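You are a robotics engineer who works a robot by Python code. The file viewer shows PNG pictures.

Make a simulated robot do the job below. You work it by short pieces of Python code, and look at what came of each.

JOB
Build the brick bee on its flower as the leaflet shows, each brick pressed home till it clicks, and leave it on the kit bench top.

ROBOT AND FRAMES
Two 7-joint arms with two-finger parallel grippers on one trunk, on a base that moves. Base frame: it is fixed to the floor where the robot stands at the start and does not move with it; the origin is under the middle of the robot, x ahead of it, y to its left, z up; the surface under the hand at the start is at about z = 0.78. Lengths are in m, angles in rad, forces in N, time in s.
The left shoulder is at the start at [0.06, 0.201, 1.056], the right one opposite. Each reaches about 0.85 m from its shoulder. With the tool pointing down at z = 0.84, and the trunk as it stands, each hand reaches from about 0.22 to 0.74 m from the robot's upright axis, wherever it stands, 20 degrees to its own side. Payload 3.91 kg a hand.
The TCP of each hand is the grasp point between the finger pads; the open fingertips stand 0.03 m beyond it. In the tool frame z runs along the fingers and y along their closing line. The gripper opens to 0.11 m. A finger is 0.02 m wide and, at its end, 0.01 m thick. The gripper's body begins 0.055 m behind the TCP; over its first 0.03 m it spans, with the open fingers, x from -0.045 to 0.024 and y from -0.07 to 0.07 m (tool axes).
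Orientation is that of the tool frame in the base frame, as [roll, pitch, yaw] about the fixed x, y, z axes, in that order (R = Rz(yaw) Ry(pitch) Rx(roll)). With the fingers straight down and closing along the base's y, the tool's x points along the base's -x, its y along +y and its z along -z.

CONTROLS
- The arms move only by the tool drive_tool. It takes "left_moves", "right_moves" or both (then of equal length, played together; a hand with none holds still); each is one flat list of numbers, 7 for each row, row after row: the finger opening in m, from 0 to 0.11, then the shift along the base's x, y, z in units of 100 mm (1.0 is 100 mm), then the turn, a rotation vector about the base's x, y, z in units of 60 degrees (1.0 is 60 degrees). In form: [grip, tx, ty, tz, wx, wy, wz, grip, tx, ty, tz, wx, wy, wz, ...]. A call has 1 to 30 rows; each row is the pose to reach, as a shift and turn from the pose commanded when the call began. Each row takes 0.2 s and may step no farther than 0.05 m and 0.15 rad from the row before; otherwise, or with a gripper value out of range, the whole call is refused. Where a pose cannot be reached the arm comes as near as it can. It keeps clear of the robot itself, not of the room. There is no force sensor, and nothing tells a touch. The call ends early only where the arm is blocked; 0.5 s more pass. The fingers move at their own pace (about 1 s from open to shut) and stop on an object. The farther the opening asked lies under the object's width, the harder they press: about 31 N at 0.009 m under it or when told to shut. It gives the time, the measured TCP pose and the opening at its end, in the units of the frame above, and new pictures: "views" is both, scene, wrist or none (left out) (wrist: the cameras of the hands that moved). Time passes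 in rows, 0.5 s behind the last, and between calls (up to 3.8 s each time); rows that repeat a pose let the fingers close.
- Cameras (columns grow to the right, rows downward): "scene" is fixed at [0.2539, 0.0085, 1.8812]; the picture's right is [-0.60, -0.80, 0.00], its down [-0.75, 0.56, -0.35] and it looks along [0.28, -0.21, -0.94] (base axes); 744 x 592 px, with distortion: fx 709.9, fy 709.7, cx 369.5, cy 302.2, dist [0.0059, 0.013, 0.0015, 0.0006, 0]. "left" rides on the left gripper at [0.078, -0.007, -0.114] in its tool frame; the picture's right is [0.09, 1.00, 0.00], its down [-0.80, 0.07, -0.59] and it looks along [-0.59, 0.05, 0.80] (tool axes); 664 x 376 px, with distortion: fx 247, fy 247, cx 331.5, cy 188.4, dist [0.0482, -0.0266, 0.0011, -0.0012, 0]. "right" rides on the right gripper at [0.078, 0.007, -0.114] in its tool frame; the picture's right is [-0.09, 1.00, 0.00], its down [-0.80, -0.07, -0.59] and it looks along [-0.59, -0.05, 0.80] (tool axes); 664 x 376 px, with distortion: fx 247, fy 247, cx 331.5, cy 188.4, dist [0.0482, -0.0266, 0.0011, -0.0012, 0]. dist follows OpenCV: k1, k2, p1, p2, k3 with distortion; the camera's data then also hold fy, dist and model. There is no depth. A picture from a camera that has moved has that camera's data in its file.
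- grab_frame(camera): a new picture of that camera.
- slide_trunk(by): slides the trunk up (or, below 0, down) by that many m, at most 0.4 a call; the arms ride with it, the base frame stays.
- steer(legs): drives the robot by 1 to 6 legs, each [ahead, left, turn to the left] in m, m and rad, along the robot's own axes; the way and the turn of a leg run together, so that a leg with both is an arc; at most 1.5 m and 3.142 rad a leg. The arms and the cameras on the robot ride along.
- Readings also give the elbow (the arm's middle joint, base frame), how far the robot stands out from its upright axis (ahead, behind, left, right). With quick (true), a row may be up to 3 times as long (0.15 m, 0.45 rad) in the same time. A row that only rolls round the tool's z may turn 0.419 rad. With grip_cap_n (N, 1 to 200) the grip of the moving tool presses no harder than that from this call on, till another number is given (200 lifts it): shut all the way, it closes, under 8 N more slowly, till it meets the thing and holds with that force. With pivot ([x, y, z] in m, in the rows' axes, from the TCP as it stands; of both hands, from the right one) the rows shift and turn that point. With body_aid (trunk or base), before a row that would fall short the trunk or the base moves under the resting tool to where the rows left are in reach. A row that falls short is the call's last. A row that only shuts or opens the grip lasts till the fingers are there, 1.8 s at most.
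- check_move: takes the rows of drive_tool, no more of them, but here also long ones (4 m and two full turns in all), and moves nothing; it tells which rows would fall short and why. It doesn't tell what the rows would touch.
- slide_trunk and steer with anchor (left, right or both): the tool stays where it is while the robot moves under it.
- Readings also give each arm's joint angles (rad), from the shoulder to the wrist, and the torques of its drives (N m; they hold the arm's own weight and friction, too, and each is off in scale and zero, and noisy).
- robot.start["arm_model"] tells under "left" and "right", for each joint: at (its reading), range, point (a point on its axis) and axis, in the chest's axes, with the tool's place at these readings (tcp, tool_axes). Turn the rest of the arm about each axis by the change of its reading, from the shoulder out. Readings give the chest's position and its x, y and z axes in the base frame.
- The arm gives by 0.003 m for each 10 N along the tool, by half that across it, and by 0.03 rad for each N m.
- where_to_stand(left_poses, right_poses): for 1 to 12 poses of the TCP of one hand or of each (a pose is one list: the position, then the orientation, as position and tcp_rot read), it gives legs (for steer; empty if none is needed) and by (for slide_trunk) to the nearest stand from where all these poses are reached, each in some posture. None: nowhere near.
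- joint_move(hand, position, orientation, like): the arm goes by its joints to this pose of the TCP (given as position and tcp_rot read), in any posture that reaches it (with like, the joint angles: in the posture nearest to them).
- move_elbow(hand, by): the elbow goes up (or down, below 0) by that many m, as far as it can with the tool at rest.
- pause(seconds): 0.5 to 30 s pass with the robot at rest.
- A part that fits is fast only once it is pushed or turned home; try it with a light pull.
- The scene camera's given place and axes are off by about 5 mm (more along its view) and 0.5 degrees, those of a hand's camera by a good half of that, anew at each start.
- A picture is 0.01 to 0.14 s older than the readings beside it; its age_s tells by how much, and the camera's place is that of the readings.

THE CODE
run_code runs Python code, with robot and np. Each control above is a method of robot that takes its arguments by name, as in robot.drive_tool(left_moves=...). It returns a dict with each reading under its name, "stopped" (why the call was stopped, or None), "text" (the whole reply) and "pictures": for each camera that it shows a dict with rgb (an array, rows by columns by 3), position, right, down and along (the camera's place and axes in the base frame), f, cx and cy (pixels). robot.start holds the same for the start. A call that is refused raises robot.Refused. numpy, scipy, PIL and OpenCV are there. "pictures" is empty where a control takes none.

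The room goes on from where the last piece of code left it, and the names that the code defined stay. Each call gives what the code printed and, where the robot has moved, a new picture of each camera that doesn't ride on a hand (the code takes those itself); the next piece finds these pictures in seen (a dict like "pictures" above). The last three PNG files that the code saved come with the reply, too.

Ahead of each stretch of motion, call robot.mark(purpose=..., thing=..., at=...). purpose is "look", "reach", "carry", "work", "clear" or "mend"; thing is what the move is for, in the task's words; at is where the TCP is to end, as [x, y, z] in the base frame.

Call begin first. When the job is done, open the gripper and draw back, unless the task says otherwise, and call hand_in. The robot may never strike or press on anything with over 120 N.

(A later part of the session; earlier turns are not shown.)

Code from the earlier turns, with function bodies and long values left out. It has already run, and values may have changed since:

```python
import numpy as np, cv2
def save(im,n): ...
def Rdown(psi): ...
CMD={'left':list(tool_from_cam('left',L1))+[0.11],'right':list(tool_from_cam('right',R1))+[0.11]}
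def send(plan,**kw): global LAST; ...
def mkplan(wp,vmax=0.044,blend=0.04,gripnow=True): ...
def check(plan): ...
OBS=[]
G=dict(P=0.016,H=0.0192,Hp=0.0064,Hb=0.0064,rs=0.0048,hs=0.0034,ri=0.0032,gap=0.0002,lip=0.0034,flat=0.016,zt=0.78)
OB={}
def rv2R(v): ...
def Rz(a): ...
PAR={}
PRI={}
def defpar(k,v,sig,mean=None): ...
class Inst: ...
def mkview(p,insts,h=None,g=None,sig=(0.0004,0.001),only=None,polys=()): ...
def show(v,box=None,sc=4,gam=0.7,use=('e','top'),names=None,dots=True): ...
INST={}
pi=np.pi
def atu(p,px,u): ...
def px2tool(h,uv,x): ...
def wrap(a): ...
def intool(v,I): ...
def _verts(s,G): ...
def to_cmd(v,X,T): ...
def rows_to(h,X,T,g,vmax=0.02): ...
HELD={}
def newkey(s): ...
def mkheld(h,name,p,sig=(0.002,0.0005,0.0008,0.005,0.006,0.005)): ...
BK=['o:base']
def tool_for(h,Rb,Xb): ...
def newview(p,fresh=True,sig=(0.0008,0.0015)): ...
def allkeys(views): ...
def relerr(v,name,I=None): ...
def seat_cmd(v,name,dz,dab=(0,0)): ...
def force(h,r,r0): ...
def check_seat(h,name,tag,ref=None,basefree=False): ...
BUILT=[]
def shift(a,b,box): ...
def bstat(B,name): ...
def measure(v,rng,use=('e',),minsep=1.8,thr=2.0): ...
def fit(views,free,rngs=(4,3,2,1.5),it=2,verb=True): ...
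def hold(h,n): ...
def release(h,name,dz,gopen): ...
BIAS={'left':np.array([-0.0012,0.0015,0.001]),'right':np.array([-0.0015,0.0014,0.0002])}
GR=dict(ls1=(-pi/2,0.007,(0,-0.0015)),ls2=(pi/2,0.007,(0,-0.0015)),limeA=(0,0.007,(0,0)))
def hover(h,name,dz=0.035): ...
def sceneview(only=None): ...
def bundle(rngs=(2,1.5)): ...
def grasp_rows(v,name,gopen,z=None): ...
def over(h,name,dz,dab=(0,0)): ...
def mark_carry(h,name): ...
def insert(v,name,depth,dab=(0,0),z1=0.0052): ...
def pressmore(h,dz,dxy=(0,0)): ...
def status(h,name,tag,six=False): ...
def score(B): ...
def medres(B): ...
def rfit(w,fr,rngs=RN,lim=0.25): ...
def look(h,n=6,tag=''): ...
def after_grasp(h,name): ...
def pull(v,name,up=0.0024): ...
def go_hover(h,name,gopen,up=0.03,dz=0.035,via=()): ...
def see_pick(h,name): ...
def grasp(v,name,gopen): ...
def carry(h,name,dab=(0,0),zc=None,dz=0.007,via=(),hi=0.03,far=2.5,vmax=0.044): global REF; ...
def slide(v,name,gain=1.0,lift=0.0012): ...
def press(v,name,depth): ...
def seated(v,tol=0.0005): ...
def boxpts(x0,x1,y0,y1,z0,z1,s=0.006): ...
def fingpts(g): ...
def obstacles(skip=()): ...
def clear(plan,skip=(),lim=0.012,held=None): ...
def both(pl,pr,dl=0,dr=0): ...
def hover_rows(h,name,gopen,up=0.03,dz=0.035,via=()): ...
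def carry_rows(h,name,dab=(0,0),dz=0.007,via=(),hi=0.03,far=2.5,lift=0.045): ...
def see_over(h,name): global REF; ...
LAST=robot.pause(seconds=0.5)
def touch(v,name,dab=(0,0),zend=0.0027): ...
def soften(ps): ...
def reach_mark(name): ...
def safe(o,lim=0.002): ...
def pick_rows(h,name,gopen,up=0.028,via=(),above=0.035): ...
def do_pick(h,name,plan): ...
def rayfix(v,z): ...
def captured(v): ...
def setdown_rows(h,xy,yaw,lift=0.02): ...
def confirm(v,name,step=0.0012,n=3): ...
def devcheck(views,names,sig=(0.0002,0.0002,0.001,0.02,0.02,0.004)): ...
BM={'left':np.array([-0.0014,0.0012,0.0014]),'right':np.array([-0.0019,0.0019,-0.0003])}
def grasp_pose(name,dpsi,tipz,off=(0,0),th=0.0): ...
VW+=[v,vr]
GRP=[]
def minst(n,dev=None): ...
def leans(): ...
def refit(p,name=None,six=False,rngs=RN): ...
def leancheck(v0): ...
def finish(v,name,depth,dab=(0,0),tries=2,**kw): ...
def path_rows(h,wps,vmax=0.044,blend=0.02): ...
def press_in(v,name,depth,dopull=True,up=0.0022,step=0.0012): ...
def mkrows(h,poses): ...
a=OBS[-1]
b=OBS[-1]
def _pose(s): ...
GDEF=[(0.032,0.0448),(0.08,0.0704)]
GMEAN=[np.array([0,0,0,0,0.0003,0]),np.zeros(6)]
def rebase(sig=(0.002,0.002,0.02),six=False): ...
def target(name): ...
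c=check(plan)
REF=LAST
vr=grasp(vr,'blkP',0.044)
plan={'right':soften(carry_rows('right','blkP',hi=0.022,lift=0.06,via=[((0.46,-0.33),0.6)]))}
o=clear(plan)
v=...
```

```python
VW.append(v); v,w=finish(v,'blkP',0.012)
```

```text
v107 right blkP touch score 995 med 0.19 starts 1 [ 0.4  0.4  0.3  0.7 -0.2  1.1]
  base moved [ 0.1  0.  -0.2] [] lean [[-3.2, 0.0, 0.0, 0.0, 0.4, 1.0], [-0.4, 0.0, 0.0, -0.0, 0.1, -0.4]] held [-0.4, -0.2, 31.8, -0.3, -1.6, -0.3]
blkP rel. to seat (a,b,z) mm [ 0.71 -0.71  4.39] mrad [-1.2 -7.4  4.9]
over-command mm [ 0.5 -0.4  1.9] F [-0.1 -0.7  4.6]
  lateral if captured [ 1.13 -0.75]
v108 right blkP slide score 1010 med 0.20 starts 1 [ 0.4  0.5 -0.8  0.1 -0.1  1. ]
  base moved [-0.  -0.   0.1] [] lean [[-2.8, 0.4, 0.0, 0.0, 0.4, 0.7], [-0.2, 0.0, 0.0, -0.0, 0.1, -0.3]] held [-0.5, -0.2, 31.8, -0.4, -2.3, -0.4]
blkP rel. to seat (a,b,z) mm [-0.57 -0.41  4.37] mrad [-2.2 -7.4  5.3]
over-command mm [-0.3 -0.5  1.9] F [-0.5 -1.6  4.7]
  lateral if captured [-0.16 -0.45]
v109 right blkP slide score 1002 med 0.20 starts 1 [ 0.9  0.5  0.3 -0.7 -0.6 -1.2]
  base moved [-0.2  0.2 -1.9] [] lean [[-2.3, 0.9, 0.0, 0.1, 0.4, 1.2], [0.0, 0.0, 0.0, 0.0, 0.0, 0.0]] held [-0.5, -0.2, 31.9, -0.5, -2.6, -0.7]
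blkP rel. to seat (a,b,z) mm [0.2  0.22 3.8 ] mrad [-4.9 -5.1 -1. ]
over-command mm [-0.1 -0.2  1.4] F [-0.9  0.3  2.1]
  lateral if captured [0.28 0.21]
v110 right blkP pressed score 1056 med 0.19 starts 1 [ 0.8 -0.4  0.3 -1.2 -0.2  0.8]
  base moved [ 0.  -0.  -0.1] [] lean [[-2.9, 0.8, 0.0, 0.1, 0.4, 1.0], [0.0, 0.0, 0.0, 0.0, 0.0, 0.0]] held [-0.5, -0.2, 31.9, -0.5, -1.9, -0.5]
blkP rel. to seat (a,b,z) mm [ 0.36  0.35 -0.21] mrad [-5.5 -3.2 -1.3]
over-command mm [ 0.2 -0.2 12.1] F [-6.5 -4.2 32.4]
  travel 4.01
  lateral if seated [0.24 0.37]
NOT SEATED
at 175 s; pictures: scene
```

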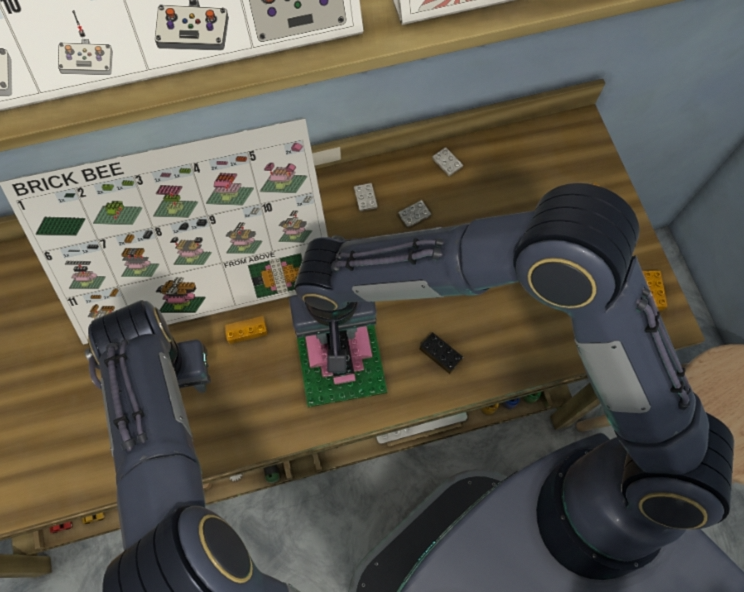

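```python
a=OBS[-2]; b=OBS[-1]; print('held slip',shift(a,b,(296,52,348,200)))
VW.append(v); w=pull(v,'blkP',0.002); c_=OBS[-1]
print('petal',shift(b,c_,(355,85,392,135)),'base',shift(b,c_,(250,12,395,30)),'held',shift(b,c_,(296,52,348,200)))
```

```text
held slip (array([-0.04,  0.11], dtype=float32), 0.94)
v111 right blkP pull score 1069 med 0.19 starts 1 [-0.1 -0.4 -0.6  1.2 -0.2 -0.2]
  base moved [ 0.6 -0.3 -0.8] [ 1.3 -2.2  4. ] lean [[-1.6, -0.4, 0.0, -0.0, 0.2, 1.3], [0.0, 0.0, 0.0, 0.0, 0.0, 0.0]] held [-0.5, -0.2, 31.9, -0.5, -1.4, -0.5]
blkP rel. to seat (a,b,z) mm [ 0.31  0.23 -0.12] mrad [-5.5 -4.  -1.3]
  tool rose mm 1.39
petal (array([ 0.04, -0.02], dtype=float32), 0.98) base (array([ 0.01, -0.05], dtype=float32), 0.96) held (array([0.03, 0.01], dtype=float32), 0.99)
at 176 s; pictures: scene
```

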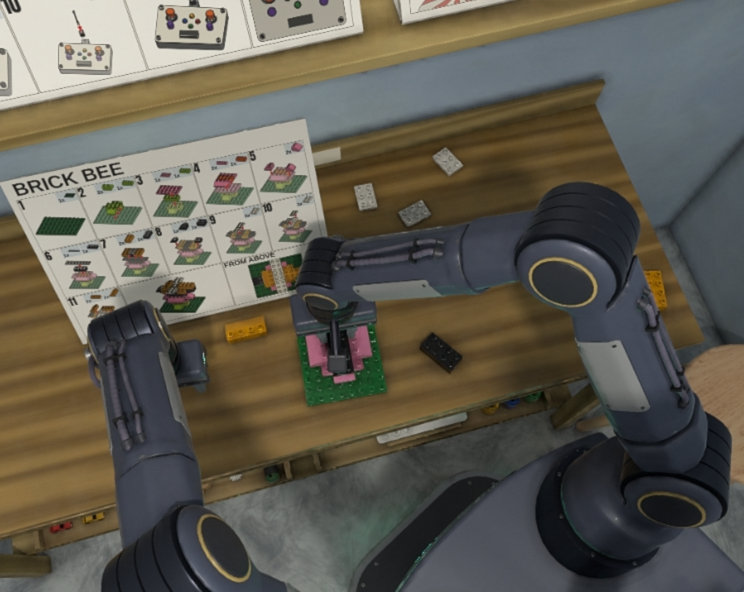

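```python
GR.update(blkB=(-pi/2,0.0065,(0,0)),yelA=(-pi/2,0.0065,(0,0)),yelB=(pi/2,0.0065,(0,0)))
def pick_and_carry(h,name,gopen,width,dab=(0,0),via_p=(),via_c=(),up=0.03,hi=0.022,lift=0.06,bp=(-0.0013,0.0009,0.0002),above=0.035):
    global vr,v,plan
    BIAS[h]=np.array(bp); plan={h:pick_rows(h,name,gopen,up=up,via=via_p,above=above)}; o=clear(plan); c=check(plan)
    if not(safe(o) and 'every row' in c['text']): return False
    vr=do_pick(h,name,plan); assert abs(LAST[h+'_gripper_width']-width+0.0013)<0.002
    BIAS[h]=BM[h].copy(); plan={h:soften(carry_rows(h,name,dab,hi=hi,lift=lift,via=via_c))}; o=clear(plan); c=check(plan)
    if not(safe(o) and 'every row' in c['text']): return False
    mark_carry(h,name); send(plan); v=see_over(h,name); save(show(v,(130,0,530,230),3.5,gam=0.6),'b.png'); return True
BM['right']=np.array([-0.0018,0.0018,-0.0002])
release('right','blkP',0.0016,0.046)
pick_and_carry('right','blkB',0.08,0.064,via_p=[(np.array([0.475,-0.255,0.925]),Rdown(-1.0))],via_c=[((0.47,-0.255),0.35)],up=0.025,lift=0.085)
```

```text
near: {'r:fing-blkA': '6.8@1/13', 'r:fing-blkP': '6.8@1/13', 'r:fing-blkB': '8.2@10/13', 'r:fing-bench': '6.5@13/13'}
  hands gap 0.120
every row is in reach
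v112 right blkB held score 534 med 0.18 starts 1 [ 0.7  0.2 -1.1  1.9 -0.1 -1.5]
  g 0.0627 held [-0.69, -0.19, 37.03, -1.06, 3.64, 1.53] true-cmd [-1.46  1.57 -0.39]
  near: {'r:fing-bench': '9.5@1/16', 'r:held-bench': '2.3@1/16', 'r:held-blkP': '3.1@16/16', 'r:held-blkA': '9.5@16/16'}
  hands gap 0.120
every row is in reach
v113 right blkB over score 907 med 0.22 starts 1 [-0.3  0.1 -1.4  0.9 -0.4 -0.8]
  base moved [-1.  -0.   1.3] [] lean [[-4.6, 0.6, 0.0, 0.0, 0.4, 0.6], [-0.8, 0.0, -0.0, 0.0, 0.2, -1.2]] held [-0.7, -0.2, 37.0, -1.2, 8.6, 1.7]
blkB rel. to seat (a,b,z) mm [ 0.95 -0.11  7.5 ] mrad [-3.9  4.6  4.2]
  true-cmd [-1.55  1.84  0.26]
at 184 s; pictures: scene, b.png
```

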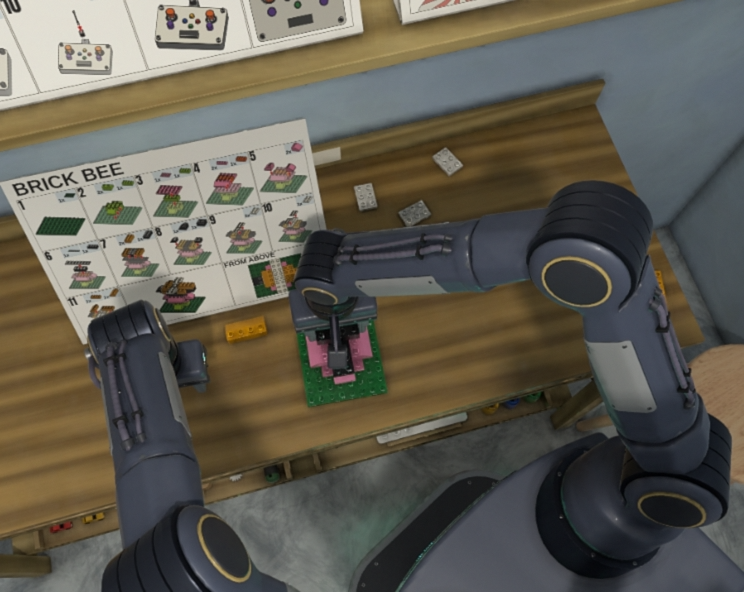

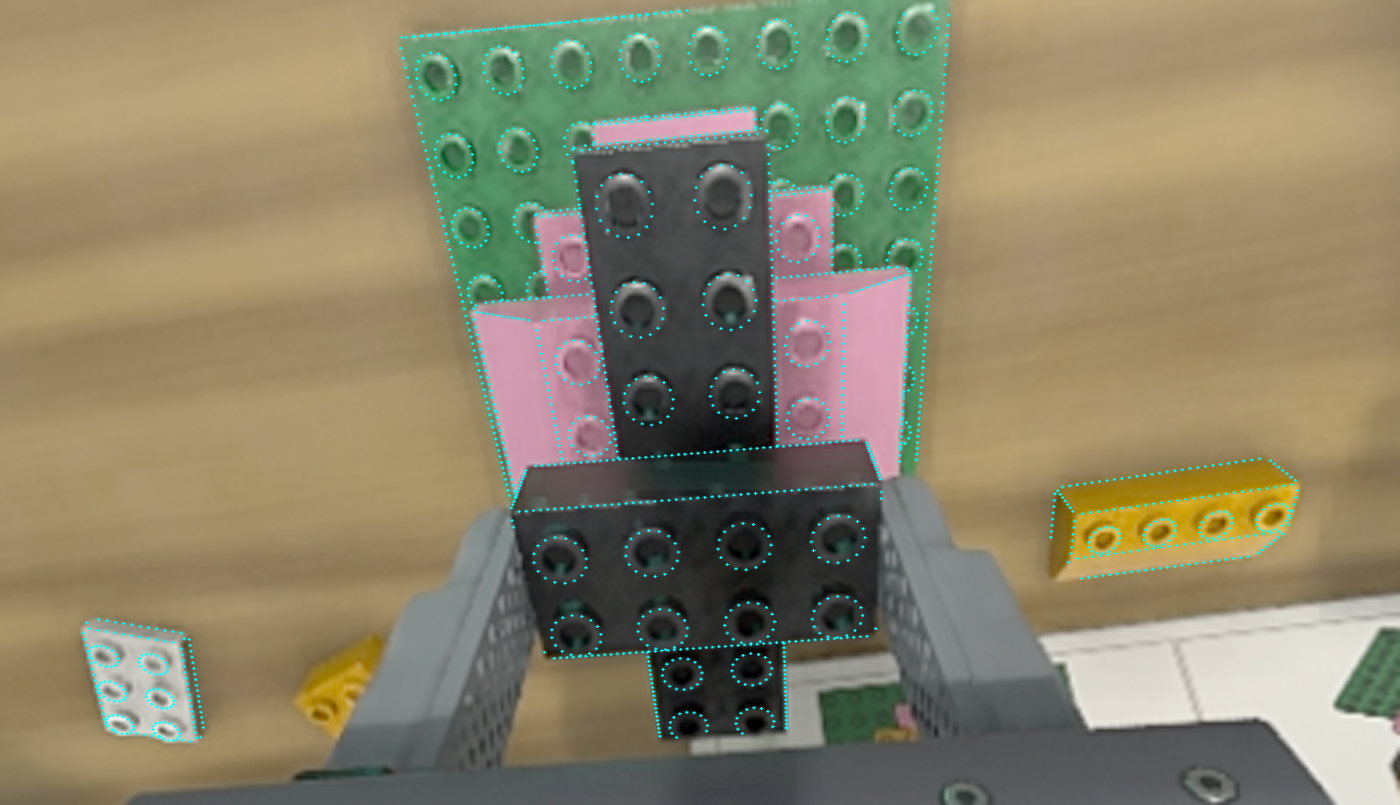

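```python
ROT0={}
def newview(p,fresh=True,sig=(0.0008,0.0015)):
    h=p['h']; ins=list(INST.values())
    if h in HELD:
        I=HELD[h]; nm=I.ob.name
        if not hasattr(I,'rot0'): I.rot0=PRI[I.key][0][3:].copy()
        if fresh:
            k=newkey('held:'+nm); defpar(k,PAR[I.key],[0.0004,0.0003,0.0003,0.004,0.005,0.004],mean=np.r_[PAR[I.key][:3],I.rot0]); r0=I.rot0; I=Inst(I.ob,'held',k,R0=I.R0); I.rot0=r0; HELD[h]=I
        ins.append(I)
    v=mkview(p,ins,sig=sig); v['use']=('e','top','in'); return v
HELD['right'].rot0=np.array([0,0.002,0.0]); v=refit(v,'blkB'); VW.append(v)
v,w=finish(v,'blkB',0.0125,(0.0001,0))
```

```text
v114 right blkB over score 914 med 0.22 starts 1 [-0.3  0.1 -1.4  0.8 -0.5 -0.8]
  base moved [-0.  -0.  -0.6] [] lean [[-4.9, 0.7, 0.0, 0.1, 0.4, 1.0], [-0.9, 0.0, -0.0, 0.0, 0.2, -1.0]] held [-0.8, -0.2, 37.0, -0.6, 4.3, 0.8]
blkB rel. to seat (a,b,z) mm [ 0.99 -0.12  7.49] mrad [-4.5  0.2  5.1]
v115 right blkB touch score 884 med 0.21 starts 1 [ 0.3 -0.8 -0.1 -0.6 -0.3  0. ]
  base moved [-0.5 -0.1  1.5] [] lean [[-3.8, 0.6, -0.0, 0.1, 0.3, 0.1], [-0.9, 0.1, -0.0, 0.1, 0.2, -1.8]] held [-0.8, -0.2, 37.0, -0.6, 3.9, 1.0]
blkB rel. to seat (a,b,z) mm [0.55 0.01 3.02] mrad [ 3.9 -1.1 -3. ]
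over-command mm [ 0.1 -0.4  0.7] F [0.4 0.2 0.9]
  lateral if captured [0.17 0.05]
v116 right blkB pressed score 934 med 0.21 starts 1 [-0.5  0.1 -1.8  0.5 -0.   0.2]
  base moved [ 0.  -0.1 -1.2] [] lean [[-4.7, 0.1, -0.0, 0.0, 0.4, 0.9], [-0.9, -0.1, -0.0, 0.0, 0.2, -1.2]] held [-0.8, -0.2, 37.0, -0.4, 3.7, 0.5]
blkB rel. to seat (a,b,z) mm [ 0.58  0.04 -0.54] mrad [-2.4 -0.8 -2.2]
over-command mm [ 0.2 -0.2 12.3] F [-3.4 -4.6 29. ]
  travel 3.56
  lateral if seated [0.26 0.07]
v117 right blkB pull score 891 med 0.21 starts 1 [ 1.   0.4 -1.  -0.8  0.1  1.4]
  base moved [-0.3  0.6 -1.8] [2.6 4.4 1.5] lean [[-2.1, -0.8, -0.0, -0.0, 0.2, 1.4], [-0.5, -0.2, -0.0, 0.0, 0.1, -1.2]] held [-0.8, -0.2, 36.9, -0.1, 3.9, 0.1]
blkB rel. to seat (a,b,z) mm [ 0.48  0.07 -0.3 ] mrad [ 3.4 -0.9 -1.8]
  tool rose mm 2.82
at 188 s; pictures: scene
```

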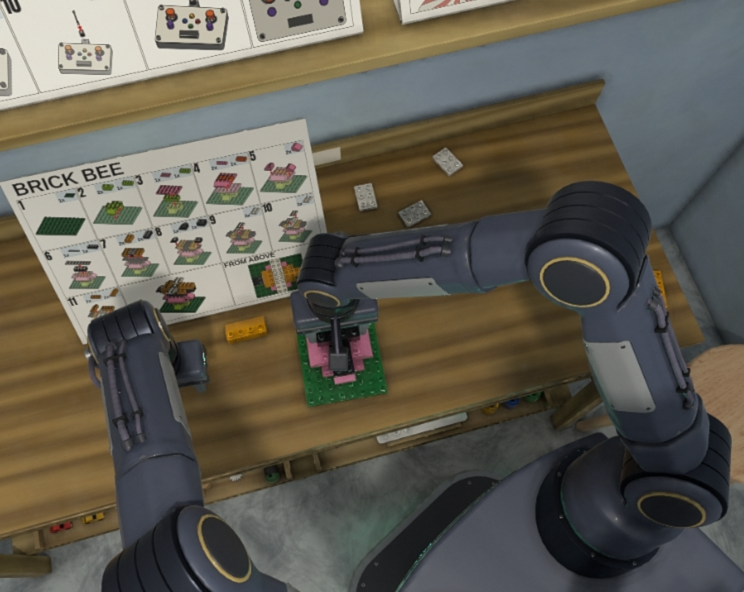

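```python
VW.append(v); release('right','blkB',0.0028,0.076)
pick_and_carry('right','yelA',0.08,0.064,dab=(0.0022,0),via_p=[(np.array([0.575,-0.285,0.945]),Rdown(-1.15))],via_c=[((0.585,-0.285,0.945),0.35)],up=0.035,lift=0.10,hi=0.036,above=0.06)
```

```text
near: {'r:fing-blkB': '6.0@1/16', 'r:fing-yelA': '8.2@13/16', 'r:fing-bench': '6.5@16/16'}
  hands gap 0.121
every row is in reach
v118 right yelA held score 151 med 0.26 starts 1 [-0.4  0.2 -0.6  0.1  0.2 -3.1]
  g 0.0627 held [0.02, -0.19, 36.75, -1.4, 3.85, -0.31] true-cmd [-1.58  2.33  0.35]
  near: {'r:fing-bench': '9.6@1/18', 'r:held-bench': '2.7@1/18', 'r:held-blkB': '2.6@18/18', 'r:fing-blkB': '8.4@18/18', 'r:held-blkP': '3.1@18/18', 'r:held-blkA': '9.5@18/18'}
  hands gap 0.125
every row is in reach
v119 right yelA over score 811 med 0.21 starts 1 [-0.7  0.1  0.4  0.4 -0.1  1.9]
  base moved [ 0.2 -0.7 -1.1] [] lean [[-5.9, 2.7, -0.0, 0.0, 0.4, 0.7], [-1.2, 1.5, -0.1, 0.2, 0.2, -1.0]] held [0.2, -0.2, 36.7, -0.3, 6.5, -0.1]
yelA rel. to seat (a,b,z) mm [1.43 0.08 7.47] mrad [-0.7 -0.9  2.5]
  true-cmd [-1.69  1.77 -0.07]
at 197 s; pictures: scene, b.png
```

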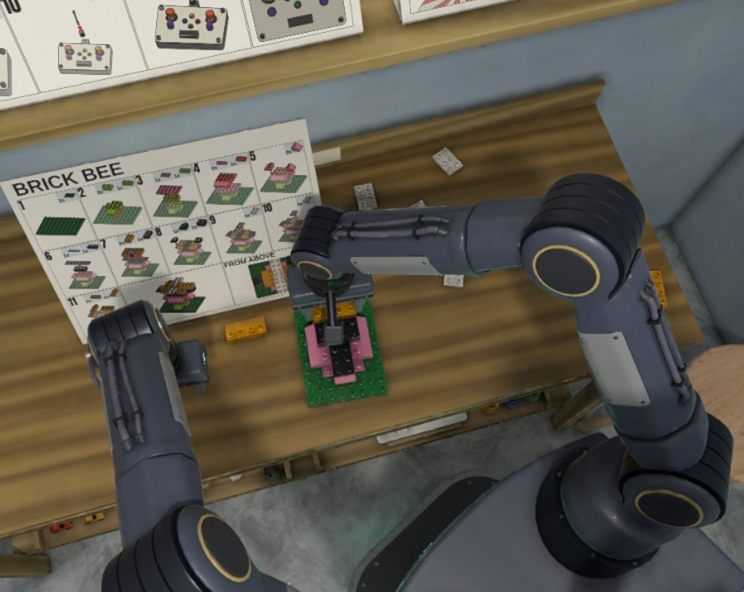

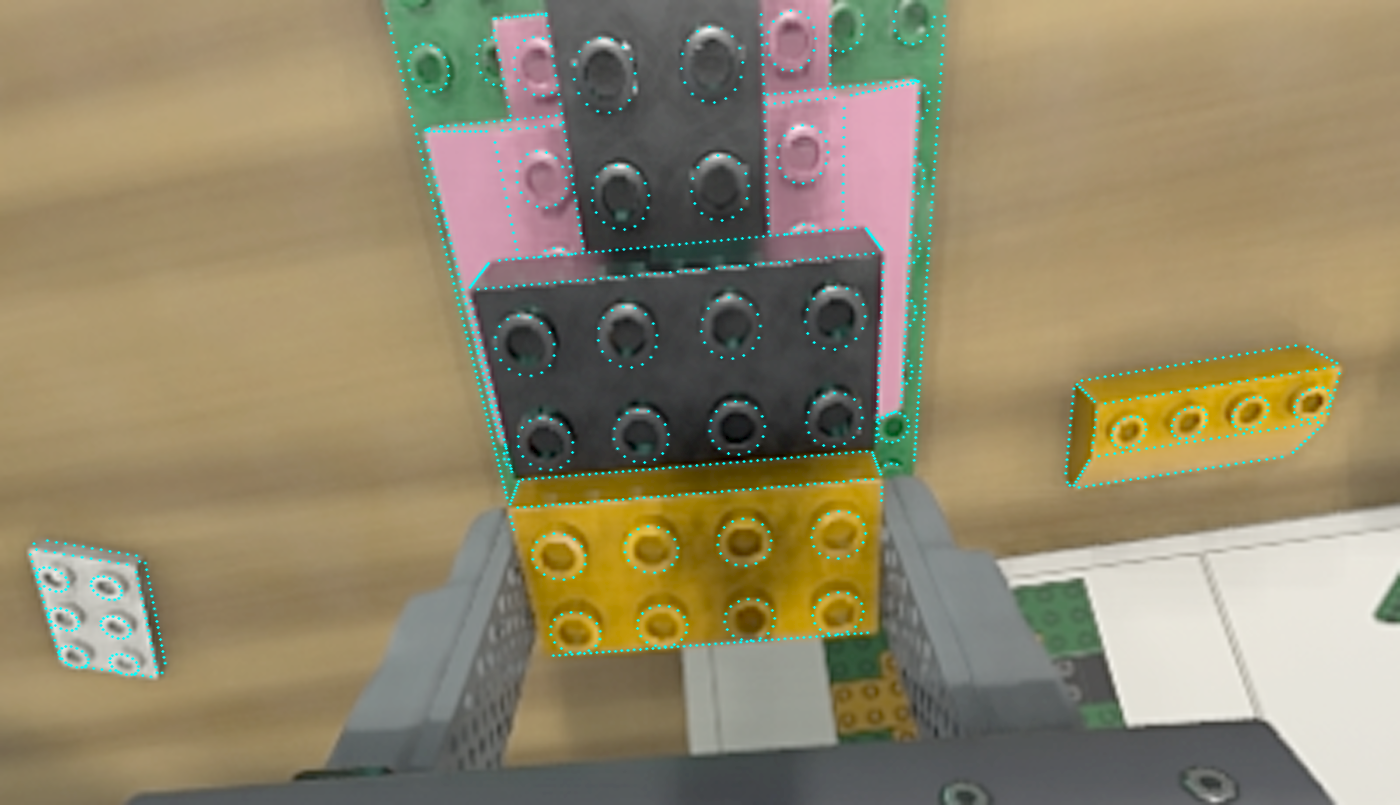

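```python
VW.append(v); v,w=finish(v,'yelA',0.008,(0.0,0),up=0.0016)
```

```text
v120 right yelA touch score 782 med 0.22 starts 1 [-0.1  0.8 -0.8  1.4 -0.5  0.1]
  base moved [-0.  -0.3  0.4] [] lean [[-5.1, 3.1, -0.0, 0.0, 0.4, 0.8], [-1.1, 1.5, -0.1, 0.1, 0.2, -1.2]] held [0.2, -0.2, 36.7, -0.2, 7.3, -0.0]
yelA rel. to seat (a,b,z) mm [0.   0.07 3.37] mrad [ 0.1 -0.5  2.4]
over-command mm [ 0.  -0.3  0.8] F [0.1 0.1 2. ]
  lateral if captured [-0.16  0.08]
v121 right yelA pressed score 793 med 0.23 starts 1 [-1.  -0.4  0.6  0.6 -0.6 -0.6]
  base moved [-0.   0.1  0.3] [] lean [[-5.2, 5.1, 0.0, 0.1, 0.4, 0.4], [-1.4, 3.2, -0.0, 0.2, 0.2, -1.0]] held [0.2, -0.2, 36.6, -0.1, 6.1, -0.0]
yelA rel. to seat (a,b,z) mm [-0.06  0.1   0.08] mrad [-2.1 -1.5  2.4]
over-command mm [ 0.3 -0.2  8.1] F [-1.5 -3.  19.7]
  travel 3.29
v122 right yelA confirm score 801 med 0.22 starts 1 [ 0.3 -0.5 -0.6 -0.  -0.6  0.3]
  base moved [-0.1 -0.1  0.2] [] lean [[-4.4, 5.0, 0.0, 0.0, 0.4, 0.6], [-1.3, 3.4, -0.0, 0.2, 0.2, -1.0]] held [0.2, -0.2, 36.5, -0.2, 6.1, 0.1]
yelA rel. to seat (a,b,z) mm [-0.1   0.1   0.07] mrad [-3.9  0.5  2.1]
over-command mm [ 0.3 -0.3  9.3] F [-2.6 -3.7 24.9]
  travel 3.30 True
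  lateral if seated [-0.06  0.1 ]
v123 right yelA pull score 778 med 0.22 starts 1 [-1.3  1.7  0.1  1.2  0.   0.5]
  base moved [-0.   0.5  0.5] [0.2 0.4 5.2] lean [[-1.7, 0.5, 0.0, -0.1, 0.2, 0.8], [-0.3, 0.5, -0.0, 0.0, 0.2, -1.5]] held [0.2, -0.2, 36.5, -0.1, 6.2, 0.1]
yelA rel. to seat (a,b,z) mm [-0.11  0.09  0.22] mrad [-2.3 -0.9  2. ]
  tool rose mm 0.31
at 202 s; pictures: scene
```

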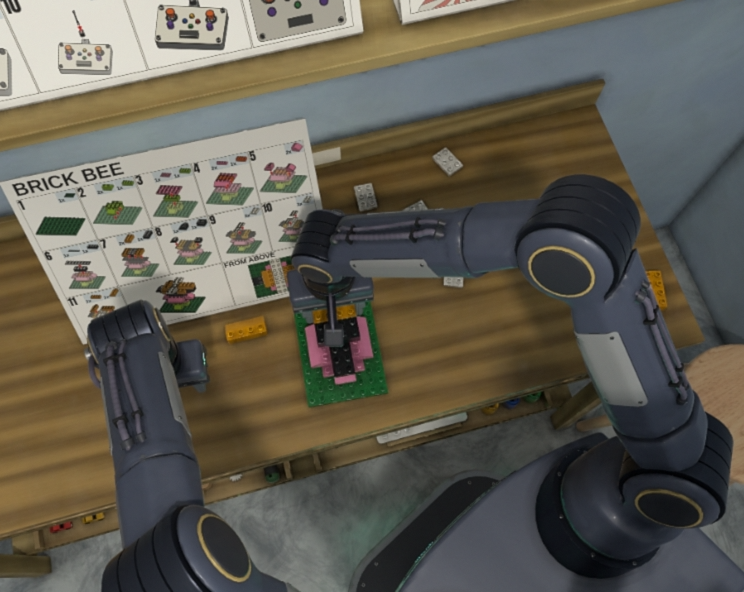

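```python
VW.append(v); release('right','yelA',0.0012,0.076)
pick_and_carry('right','yelB',0.08,0.064,dab=(-0.0024,0),via_p=[(np.array([0.55,-0.33,0.935]),Rdown(-0.2))],via_c=[((0.50,-0.33,0.93),0.7)],up=0.035,lift=0.055,hi=0.034)
```

```text
near: {'r:fing-blkB': '6.5@1/19', 'r:fing-yelA': '6.1@1/19', 'r:fing-yelB': '8.2@16/19', 'r:fing-bench': '6.5@19/19'}
  hands gap 0.125
every row is in reach
v124 right yelB held score 217 med 0.20 starts 1 [ 0.4 -0.4  0.1 -0.3  0.3 -0.9]
  g 0.0626 held [-0.88, -0.2, 36.05, 0.68, -4.19, -0.27] true-cmd [-1.51  0.65  0.  ]
  near: {'r:fing-bench': '9.6@1/21', 'r:held-bench': '3.4@1/21', 'r:fing-blkB': '8.9@21/21', 'r:held-blkB': '2.8@21/21', 'r:held-blkP': '3.1@21/21', 'r:held-blkA': '9.5@21/21'}
  hands gap 0.121
every row is in reach
v125 right yelB over score 698 med 0.20 starts 1 [-0.1  0.4  0.4  0.4 -0.8 -0.7]
  base moved [ 0.4 -0.5  0.3] [] lean [[-4.1, 3.4, 0.0, 0.0, 0.4, 0.1], [-1.2, 2.1, 0.0, 0.2, 0.2, -1.0]] held [-1.0, -0.2, 36.0, 0.1, -5.5, -0.9]
yelB rel. to seat (a,b,z) mm [-3.19 -0.49  7.59] mrad [-2.1  3.5  1.6]
  true-cmd [-1.6   1.41  0.58]
at 213 s; pictures: scene, b.png
```

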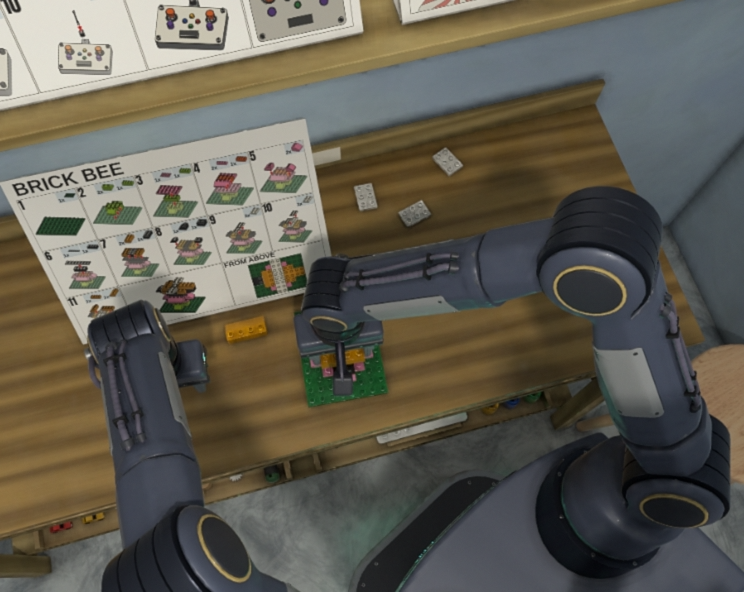

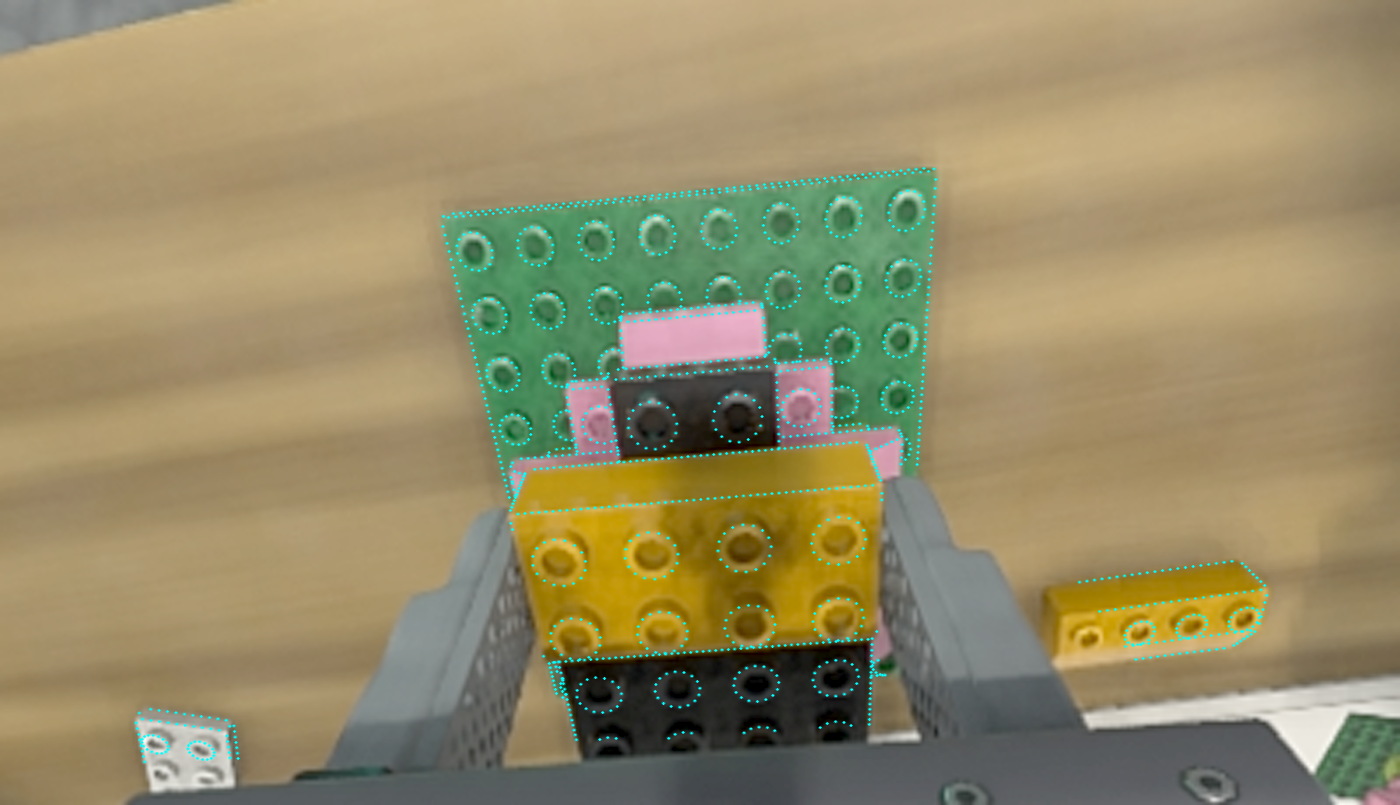

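```python
VW.append(v); v,w=finish(v,'yelB',0.0085,(0.0002,0),up=0.002)
```

```text
v126 right yelB touch score 701 med 0.20 starts 1 [-0.3 -0.8  0.  -0.2 -0.5 -1. ]
  base moved [ 0.  -0.4  1.7] [] lean [[-3.5, 2.8, 0.0, -0.0, 0.3, 0.5], [-1.2, 1.9, 0.0, 0.2, 0.1, -1.0]] held [-1.0, -0.2, 36.0, 0.1, -5.9, -0.7]
yelB rel. to seat (a,b,z) mm [0.05 0.03 3.16] mrad [ 4.6 -7.8 -0.2]
over-command mm [-0.4 -0.8  1.2] F [ 0.4 -0.5  2.1]
  lateral if captured [-0.25  0.05]
v127 right yelB pressed score 711 med 0.19 starts 1 [ 1.5  0.4 -0.3  0.6 -0.7  0.5]
  base moved [ 0.1  0.1 -0.6] [] lean [[-4.1, 2.0, -0.0, -0.0, 0.4, 0.2], [-1.3, 1.3, -0.0, 0.2, 0.2, -1.2]] held [-0.9, -0.2, 36.1, 0.2, -4.5, -1.1]
yelB rel. to seat (a,b,z) mm [-0.02  0.07 -0.17] mrad [ 0.7 -5.6  0.2]
over-command mm [-0.3 -0.4  9. ] F [-1.6 -3.4 22.7]
  travel 3.33
v128 right yelB confirm score 713 med 0.20 starts 1 [ 1.4  0.5 -0.4  0.4 -0.7  0.5]
  base moved [-0.   0.  -0.1] [] lean [[-4.1, 2.0, 0.0, -0.0, 0.3, 0.4], [-1.4, 1.3, 0.0, 0.2, 0.2, -1.2]] held [-0.9, -0.2, 36.1, 0.3, -4.3, -1.2]
yelB rel. to seat (a,b,z) mm [ 0.03  0.06 -0.26] mrad [-1.1 -4.6  0.4]
over-command mm [-0.2 -0.3 10.2] F [-4.4 -3.4 26.6]
  travel 3.41 True
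  lateral if seated [-0.13  0.07]
v129 right yelB pull score 734 med 0.21 starts 1 [-1.1  0.  -0.2  1.2 -0.2 -2. ]
  base moved [0.1 0.9 0.1] [1.2 2.8 1.3] lean [[-1.9, 0.3, -0.0, -0.0, 0.2, 1.0], [-0.8, -0.2, -0.0, 0.1, 0.1, -0.9]] held [-1.0, -0.2, 36.1, 0.3, -5.7, -1.0]
yelB rel. to seat (a,b,z) mm [0.21 0.04 0.07] mrad [ 3.  -3.3  0.4]
  tool rose mm 1.40
at 218 s; pictures: scene
```

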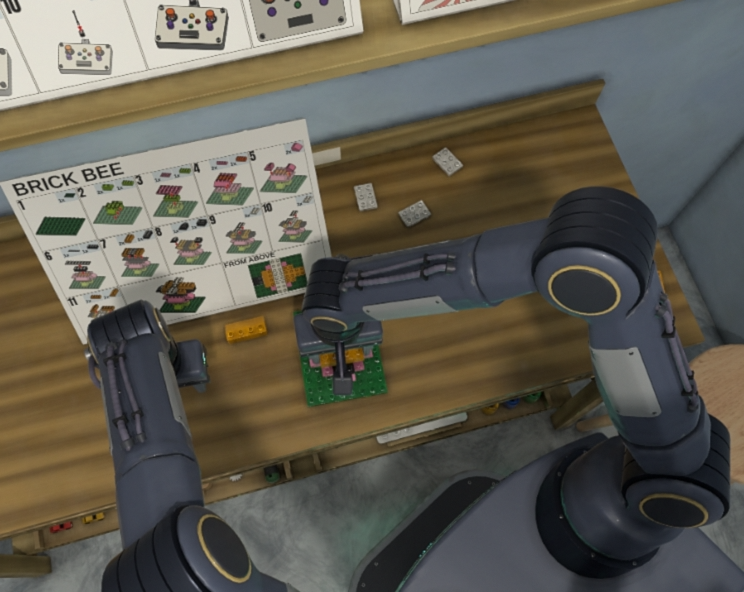

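```python
GR.update(blkS=(pi/2,0.0065,(0,-0.0042)),blk22=(pi/2,0.0065,(0,0.0042)))
VW.append(v); release('right','yelB',0.0016,0.076)
pick_and_carry('right','blkS',0.047,0.032,dab=(0.0024,0),via_p=[(np.array([0.49,-0.31,0.935]),Rdown(-0.4))],via_c=[((0.57,-0.32,0.935),0.7)],up=0.035,lift=0.055,hi=0.034)
```

```text
near: {'r:fing-blkB': '5.2@2/17', 'r:fing-yelB': '0.6@2/17', 'r:fing-blkS': '7.7@14/17', 'r:fing-bench': '6.5@17/17', 'r:fing-blk22': '10.5@15/17'}
  hands gap 0.121
every row is in reach
TOO NEAR {('right', 'fing', 'yelB'): (np.float64(0.0005583953480051695), 2, 17)}
at 219 s; pictures: scene
```

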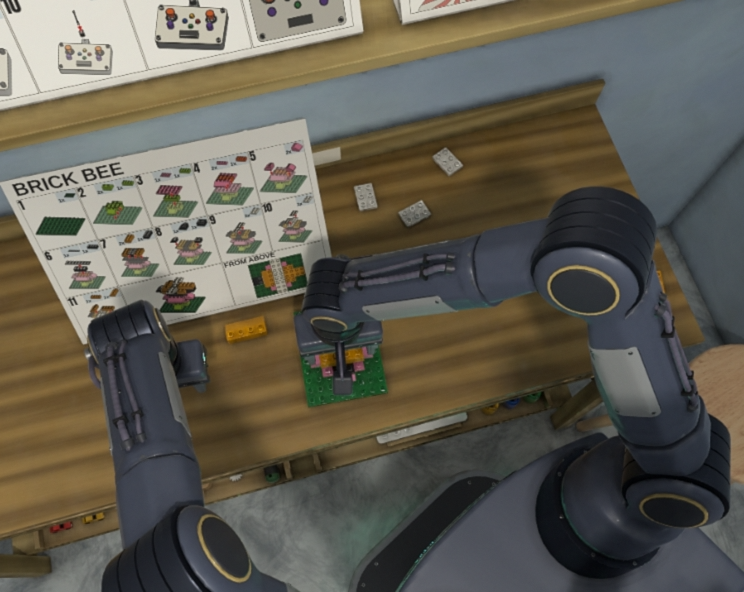

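```python
pick_and_carry('right','blkS',0.047,0.032,dab=(0.0024,0),via_p=[(np.array([0.49,-0.31,0.94]),Rdown(-0.4))],via_c=[((0.57,-0.32,0.935),0.7)],up=0.045,lift=0.055,hi=0.034)
```

```text
near: {'r:fing-blkB': '5.5@2/17', 'r:fing-yelB': '5.2@2/17', 'r:fing-blkS': '7.7@14/17', 'r:fing-blk22': '10.5@15/17', 'r:fing-bench': '6.5@17/17'}
  hands gap 0.121
every row is in reach
v130 right blkS held score 364 med 0.20 starts 1 [ 0.2  0.8 -1.1 -0.9 -1.2 -0.5]
  g 0.0309 held [-5.45, -0.22, 36.57, 0.06, 0.92, -0.01] true-cmd [-1.29  1.23 -0.47]
  near: {'r:fing-bench': '9.6@1/18', 'r:held-bench': '3.1@1/18', 'r:held-yelA': '2.8@18/18', 'r:fing-yelA': '3.1@18/18', 'r:held-blkP': '3.1@18/18', 'r:fing-blkP': '9.6@18/18'}
  hands gap 0.135
every row is in reach
v131 right blkS over score 674 med 0.21 starts 1 [ 0.6 -1.  -0.4 -0.1 -0.5  0.2]
  base moved [-0.  -0.5  0.8] [] lean [[-5.4, 0.9, 0.0, 0.1, 0.5, 0.2], [-1.6, -0.0, 0.0, 0.1, 0.2, 0.4]] held [-5.5, -0.2, 36.6, 0.1, -1.2, -0.1]
blkS rel. to seat (a,b,z) mm [ 2.08 -0.75  6.83] mrad [-4.6 -2.4  0. ]
  true-cmd [-2.06  1.43 -0.33]
at 228 s; pictures: scene, b.png
```

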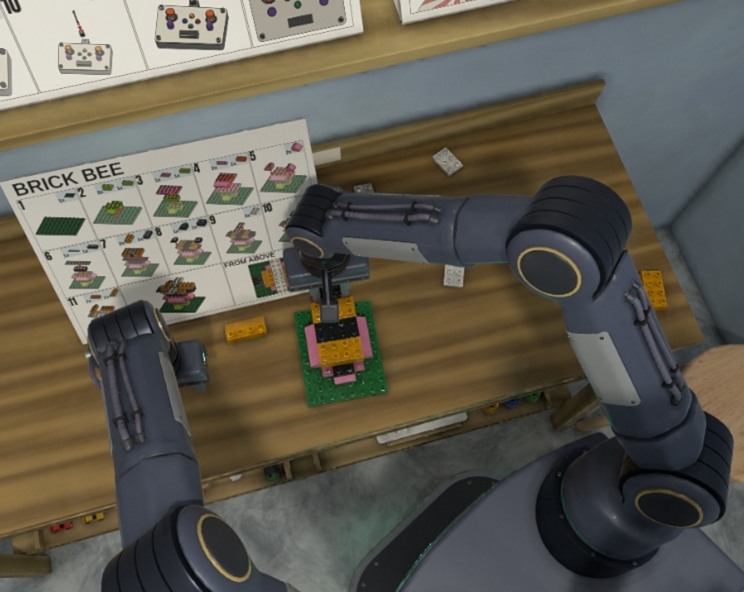

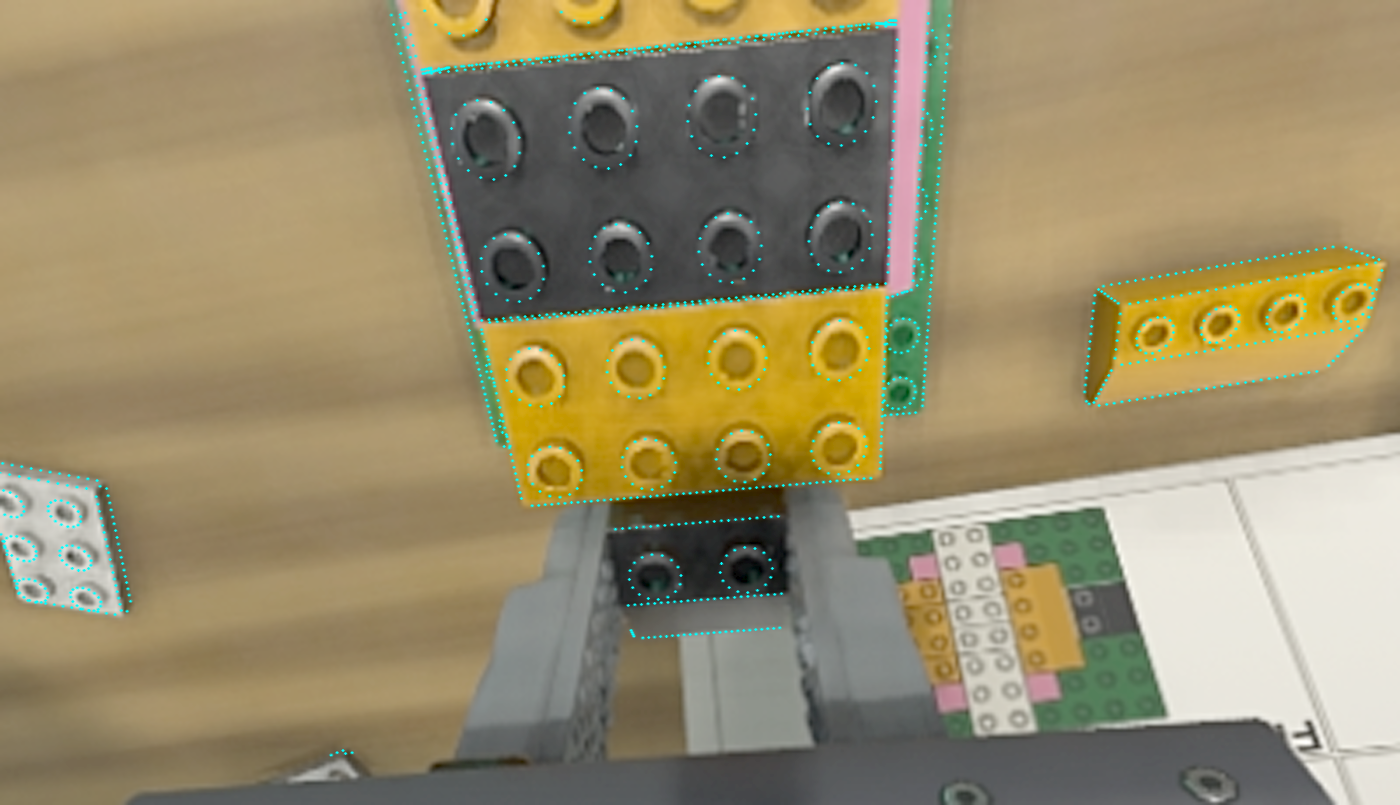

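```python
VW.append(v); v,w=finish(v,'blkS',0.0048,(0.0002,0),up=0.0012)
```

```text
v132 right blkS touch score 644 med 0.21 starts 1 [-0.   0.6  0.5 -0.1 -0.   1.3]
  base moved [-0.1  0.1 -1.9] [] lean [[-4.5, 1.0, 0.0, 0.0, 0.3, 1.1], [-1.8, 0.0, -0.0, 0.1, 0.2, 1.0]] held [-5.4, -0.2, 36.6, 0.1, -1.7, -0.1]
blkS rel. to seat (a,b,z) mm [0.46 0.37 3.25] mrad [ 4.7 -5.4 -0.1]
over-command mm [-0.2 -0.3  0.4] F [ 0.1 -0.4  2. ]
  lateral if captured [0.2  0.39]
v133 right blkS slide score 662 med 0.20 starts 1 [-0.   0.9  0.4 -0.2 -0.2  1.3]
  base moved [-0.2  0.2  2. ] [] lean [[-4.9, 0.9, 0.0, 0.1, 0.4, 0.2], [-1.7, 0.1, 0.0, 0.1, 0.2, 1.0]] held [-5.4, -0.2, 36.6, 0.1, -1.4, -0.1]
blkS rel. to seat (a,b,z) mm [ 0.76 -0.18  3.34] mrad [ 4.2 -4.8 -1. ]
over-command mm [ 0.2 -0.4  0.5] F [-0.  -0.4  1.1]
  lateral if captured [ 0.57 -0.16]
v134 right blkS slide score 629 med 0.21 starts 1 [-0.1 -0.7 -0.6  0.  -0.3  0.1]
  base moved [-1.1  0.4 -4. ] [] lean [[-4.4, 1.7, 0.1, 0.1, 0.4, 1.1], [-1.7, 0.0, 0.1, 0.1, 0.2, 1.1]] held [-5.4, -0.2, 36.6, 0.0, -1.8, 0.0]
blkS rel. to seat (a,b,z) mm [0.64 0.16 2.87] mrad [ 4.3 -3.6  2.3]
over-command mm [-0.1 -0.5  0.1] F [ 0.4 -0.4  0.7]
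  lateral if captured [0.14 0.19]
v135 right blkS pressed score 610 med 0.22 starts 1 [ 0.5  0.3  1.  -0.  -0.4  1.5]
  base moved [0.1 0.2 0.9] [] lean [[-4.9, 2.7, 0.0, 0.1, 0.4, 1.4], [-1.1, 0.7, -0.0, 0.1, 0.2, 0.8]] held [-5.4, -0.2, 36.6, 0.1, -1.4, -0.2]
blkS rel. to seat (a,b,z) mm [ 0.61  0.09 -0.77] mrad [ 2.6 -3.7  0.7]
over-command mm [ 0.1 -0.2  3.7] F [ 0.2 -1.9  9.9]
  travel 3.64
  lateral if seated [0.11 0.13]
v136 right blkS pull score 631 med 0.22 starts 1 [-0.3  0.1 -0.  -0.6  0.3  1.4]
  base moved [ 0.6 -0.4  0. ] [ 1.  -7.9 -7.5] lean [[-0.9, -0.3, 0.0, -0.0, 0.3, 1.1], [-0.1, -0.5, 0.1, 0.0, 0.1, 1.4]] held [-5.5, -0.1, 36.6, 0.1, -1.5, -0.2]
blkS rel. to seat (a,b,z) mm [ 0.65  0.09 -0.78] mrad [ 3.9 -4.5  0.9]
  tool rose mm 1.95
at 233 s; pictures: scene
```

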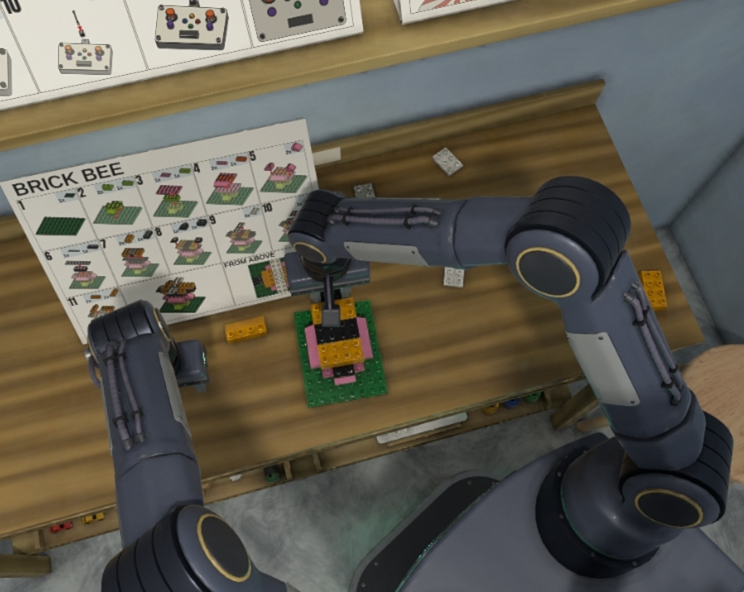

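```python
e0=v['err'][0]; v=press(w,'blkS',0.006); print('further',((v['err'][0]-e0)*1e3).round(2))
if abs(v['err'][0][2]-e0[2])<0.00015:
    VW.append(v); release('right','blkS',-0.0048,0.044)
    X0,T0,g=CMD['right']; Rm=Rz(PAR[BK[0]][2])
    def pick_rows(h,name,gopen,up=0.028,via=(),above=0.035):
        X0,T0,g=CMD[h]; X,T=hover(h,name,0.0); zt=X0[2]+up
        ps=mkplan({h:[(X0+[0,0,up]+Rz(PAR[BK[0]][2])@AWAY,T0,g)]+[(a,b,gopen) for a,b in via]+[(np.r_[X[:2],max(X[2]+above+0.01,X[2]+above+0.4*(zt-X[2]-above))],T,gopen),(X,T,gopen)]},blend=0.02)[h]
        return ps[:-1]+[(X+[0,0,0.001],T,gopen),(X,T,gopen)]
    AWAY=np.array([0.008,0,0])
    pick_and_carry('right','blk22',0.047,0.032,dab=(-0.0024,0),via_p=[(np.array([0.57,-0.32,0.94]),Rdown(-0.35))],via_c=[((0.48,-0.30,0.93),0.7)],up=0.045,lift=0.055,hi=0.034)
```

```text
v137 right blkS pressed score 591 med 0.21 starts 1 [-0.   1.  -1.4  0.6 -0.4  0.2]
  base moved [-0.6 -0.1  0.7] [] lean [[-4.2, 2.2, 0.0, 0.1, 0.4, 1.2], [-1.2, 0.5, 0.0, 0.1, 0.2, 1.1]] held [-5.4, -0.1, 36.6, 0.1, -1.5, -0.2]
blkS rel. to seat (a,b,z) mm [ 0.61  0.1  -0.78] mrad [ 3.7 -4.1  0.7]
over-command mm [-0.1 -0.7  5. ] F [-0.2 -2.  11.9]
further [ 0.    0.01 -0.01]
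  near: {'r:fing-blkP': '5.9@1/15', 'r:fing-yelA': '2.4@1/15', 'r:fing-blkS': '5.8@2/15', 'r:fing-blk22': '7.7@12/15', 'r:fing-bench': '6.5@15/15'}
  hands gap 0.135
every row is in reach
v138 right blk22 held score 176 med 0.18 starts 1 [ 0.2 -0.2 -0.8 -0.5  0.6 -0.1]
  g 0.0309 held [2.96, -0.17, 36.82, 0.05, 4.2, -0.31] true-cmd [-2.54  0.21 -0.17]
  near: {'r:fing-bench': '9.5@1/18', 'r:held-bench': '2.6@1/18', 'r:fing-yelB': '5.7@18/18', 'r:held-yelB': '2.8@18/18', 'r:held-blkP': '3.1@18/18', 'r:fing-blkP': '9.8@18/18'}
  hands gap 0.120
every row is in reach
v139 right blk22 over score 465 med 0.17 starts 1 [ 0.5 -0.5  0.4 -0.1 -0.3 -0.1]
  base moved [-0.   0.4  1.6] [] lean [[-2.3, 1.9, 0.0, -0.0, 0.4, -0.1], [-0.9, 1.9, 0.1, 0.1, 0.1, -0.6]] held [2.9, -0.2, 36.8, 0.1, 5.8, -0.2]
blk22 rel. to seat (a,b,z) mm [-2.35 -0.87  6.42] mrad [-3.9  0.3  6. ]
  true-cmd [-2.39  1.44 -0.73]
at 244 s; pictures: scene, b.png
```

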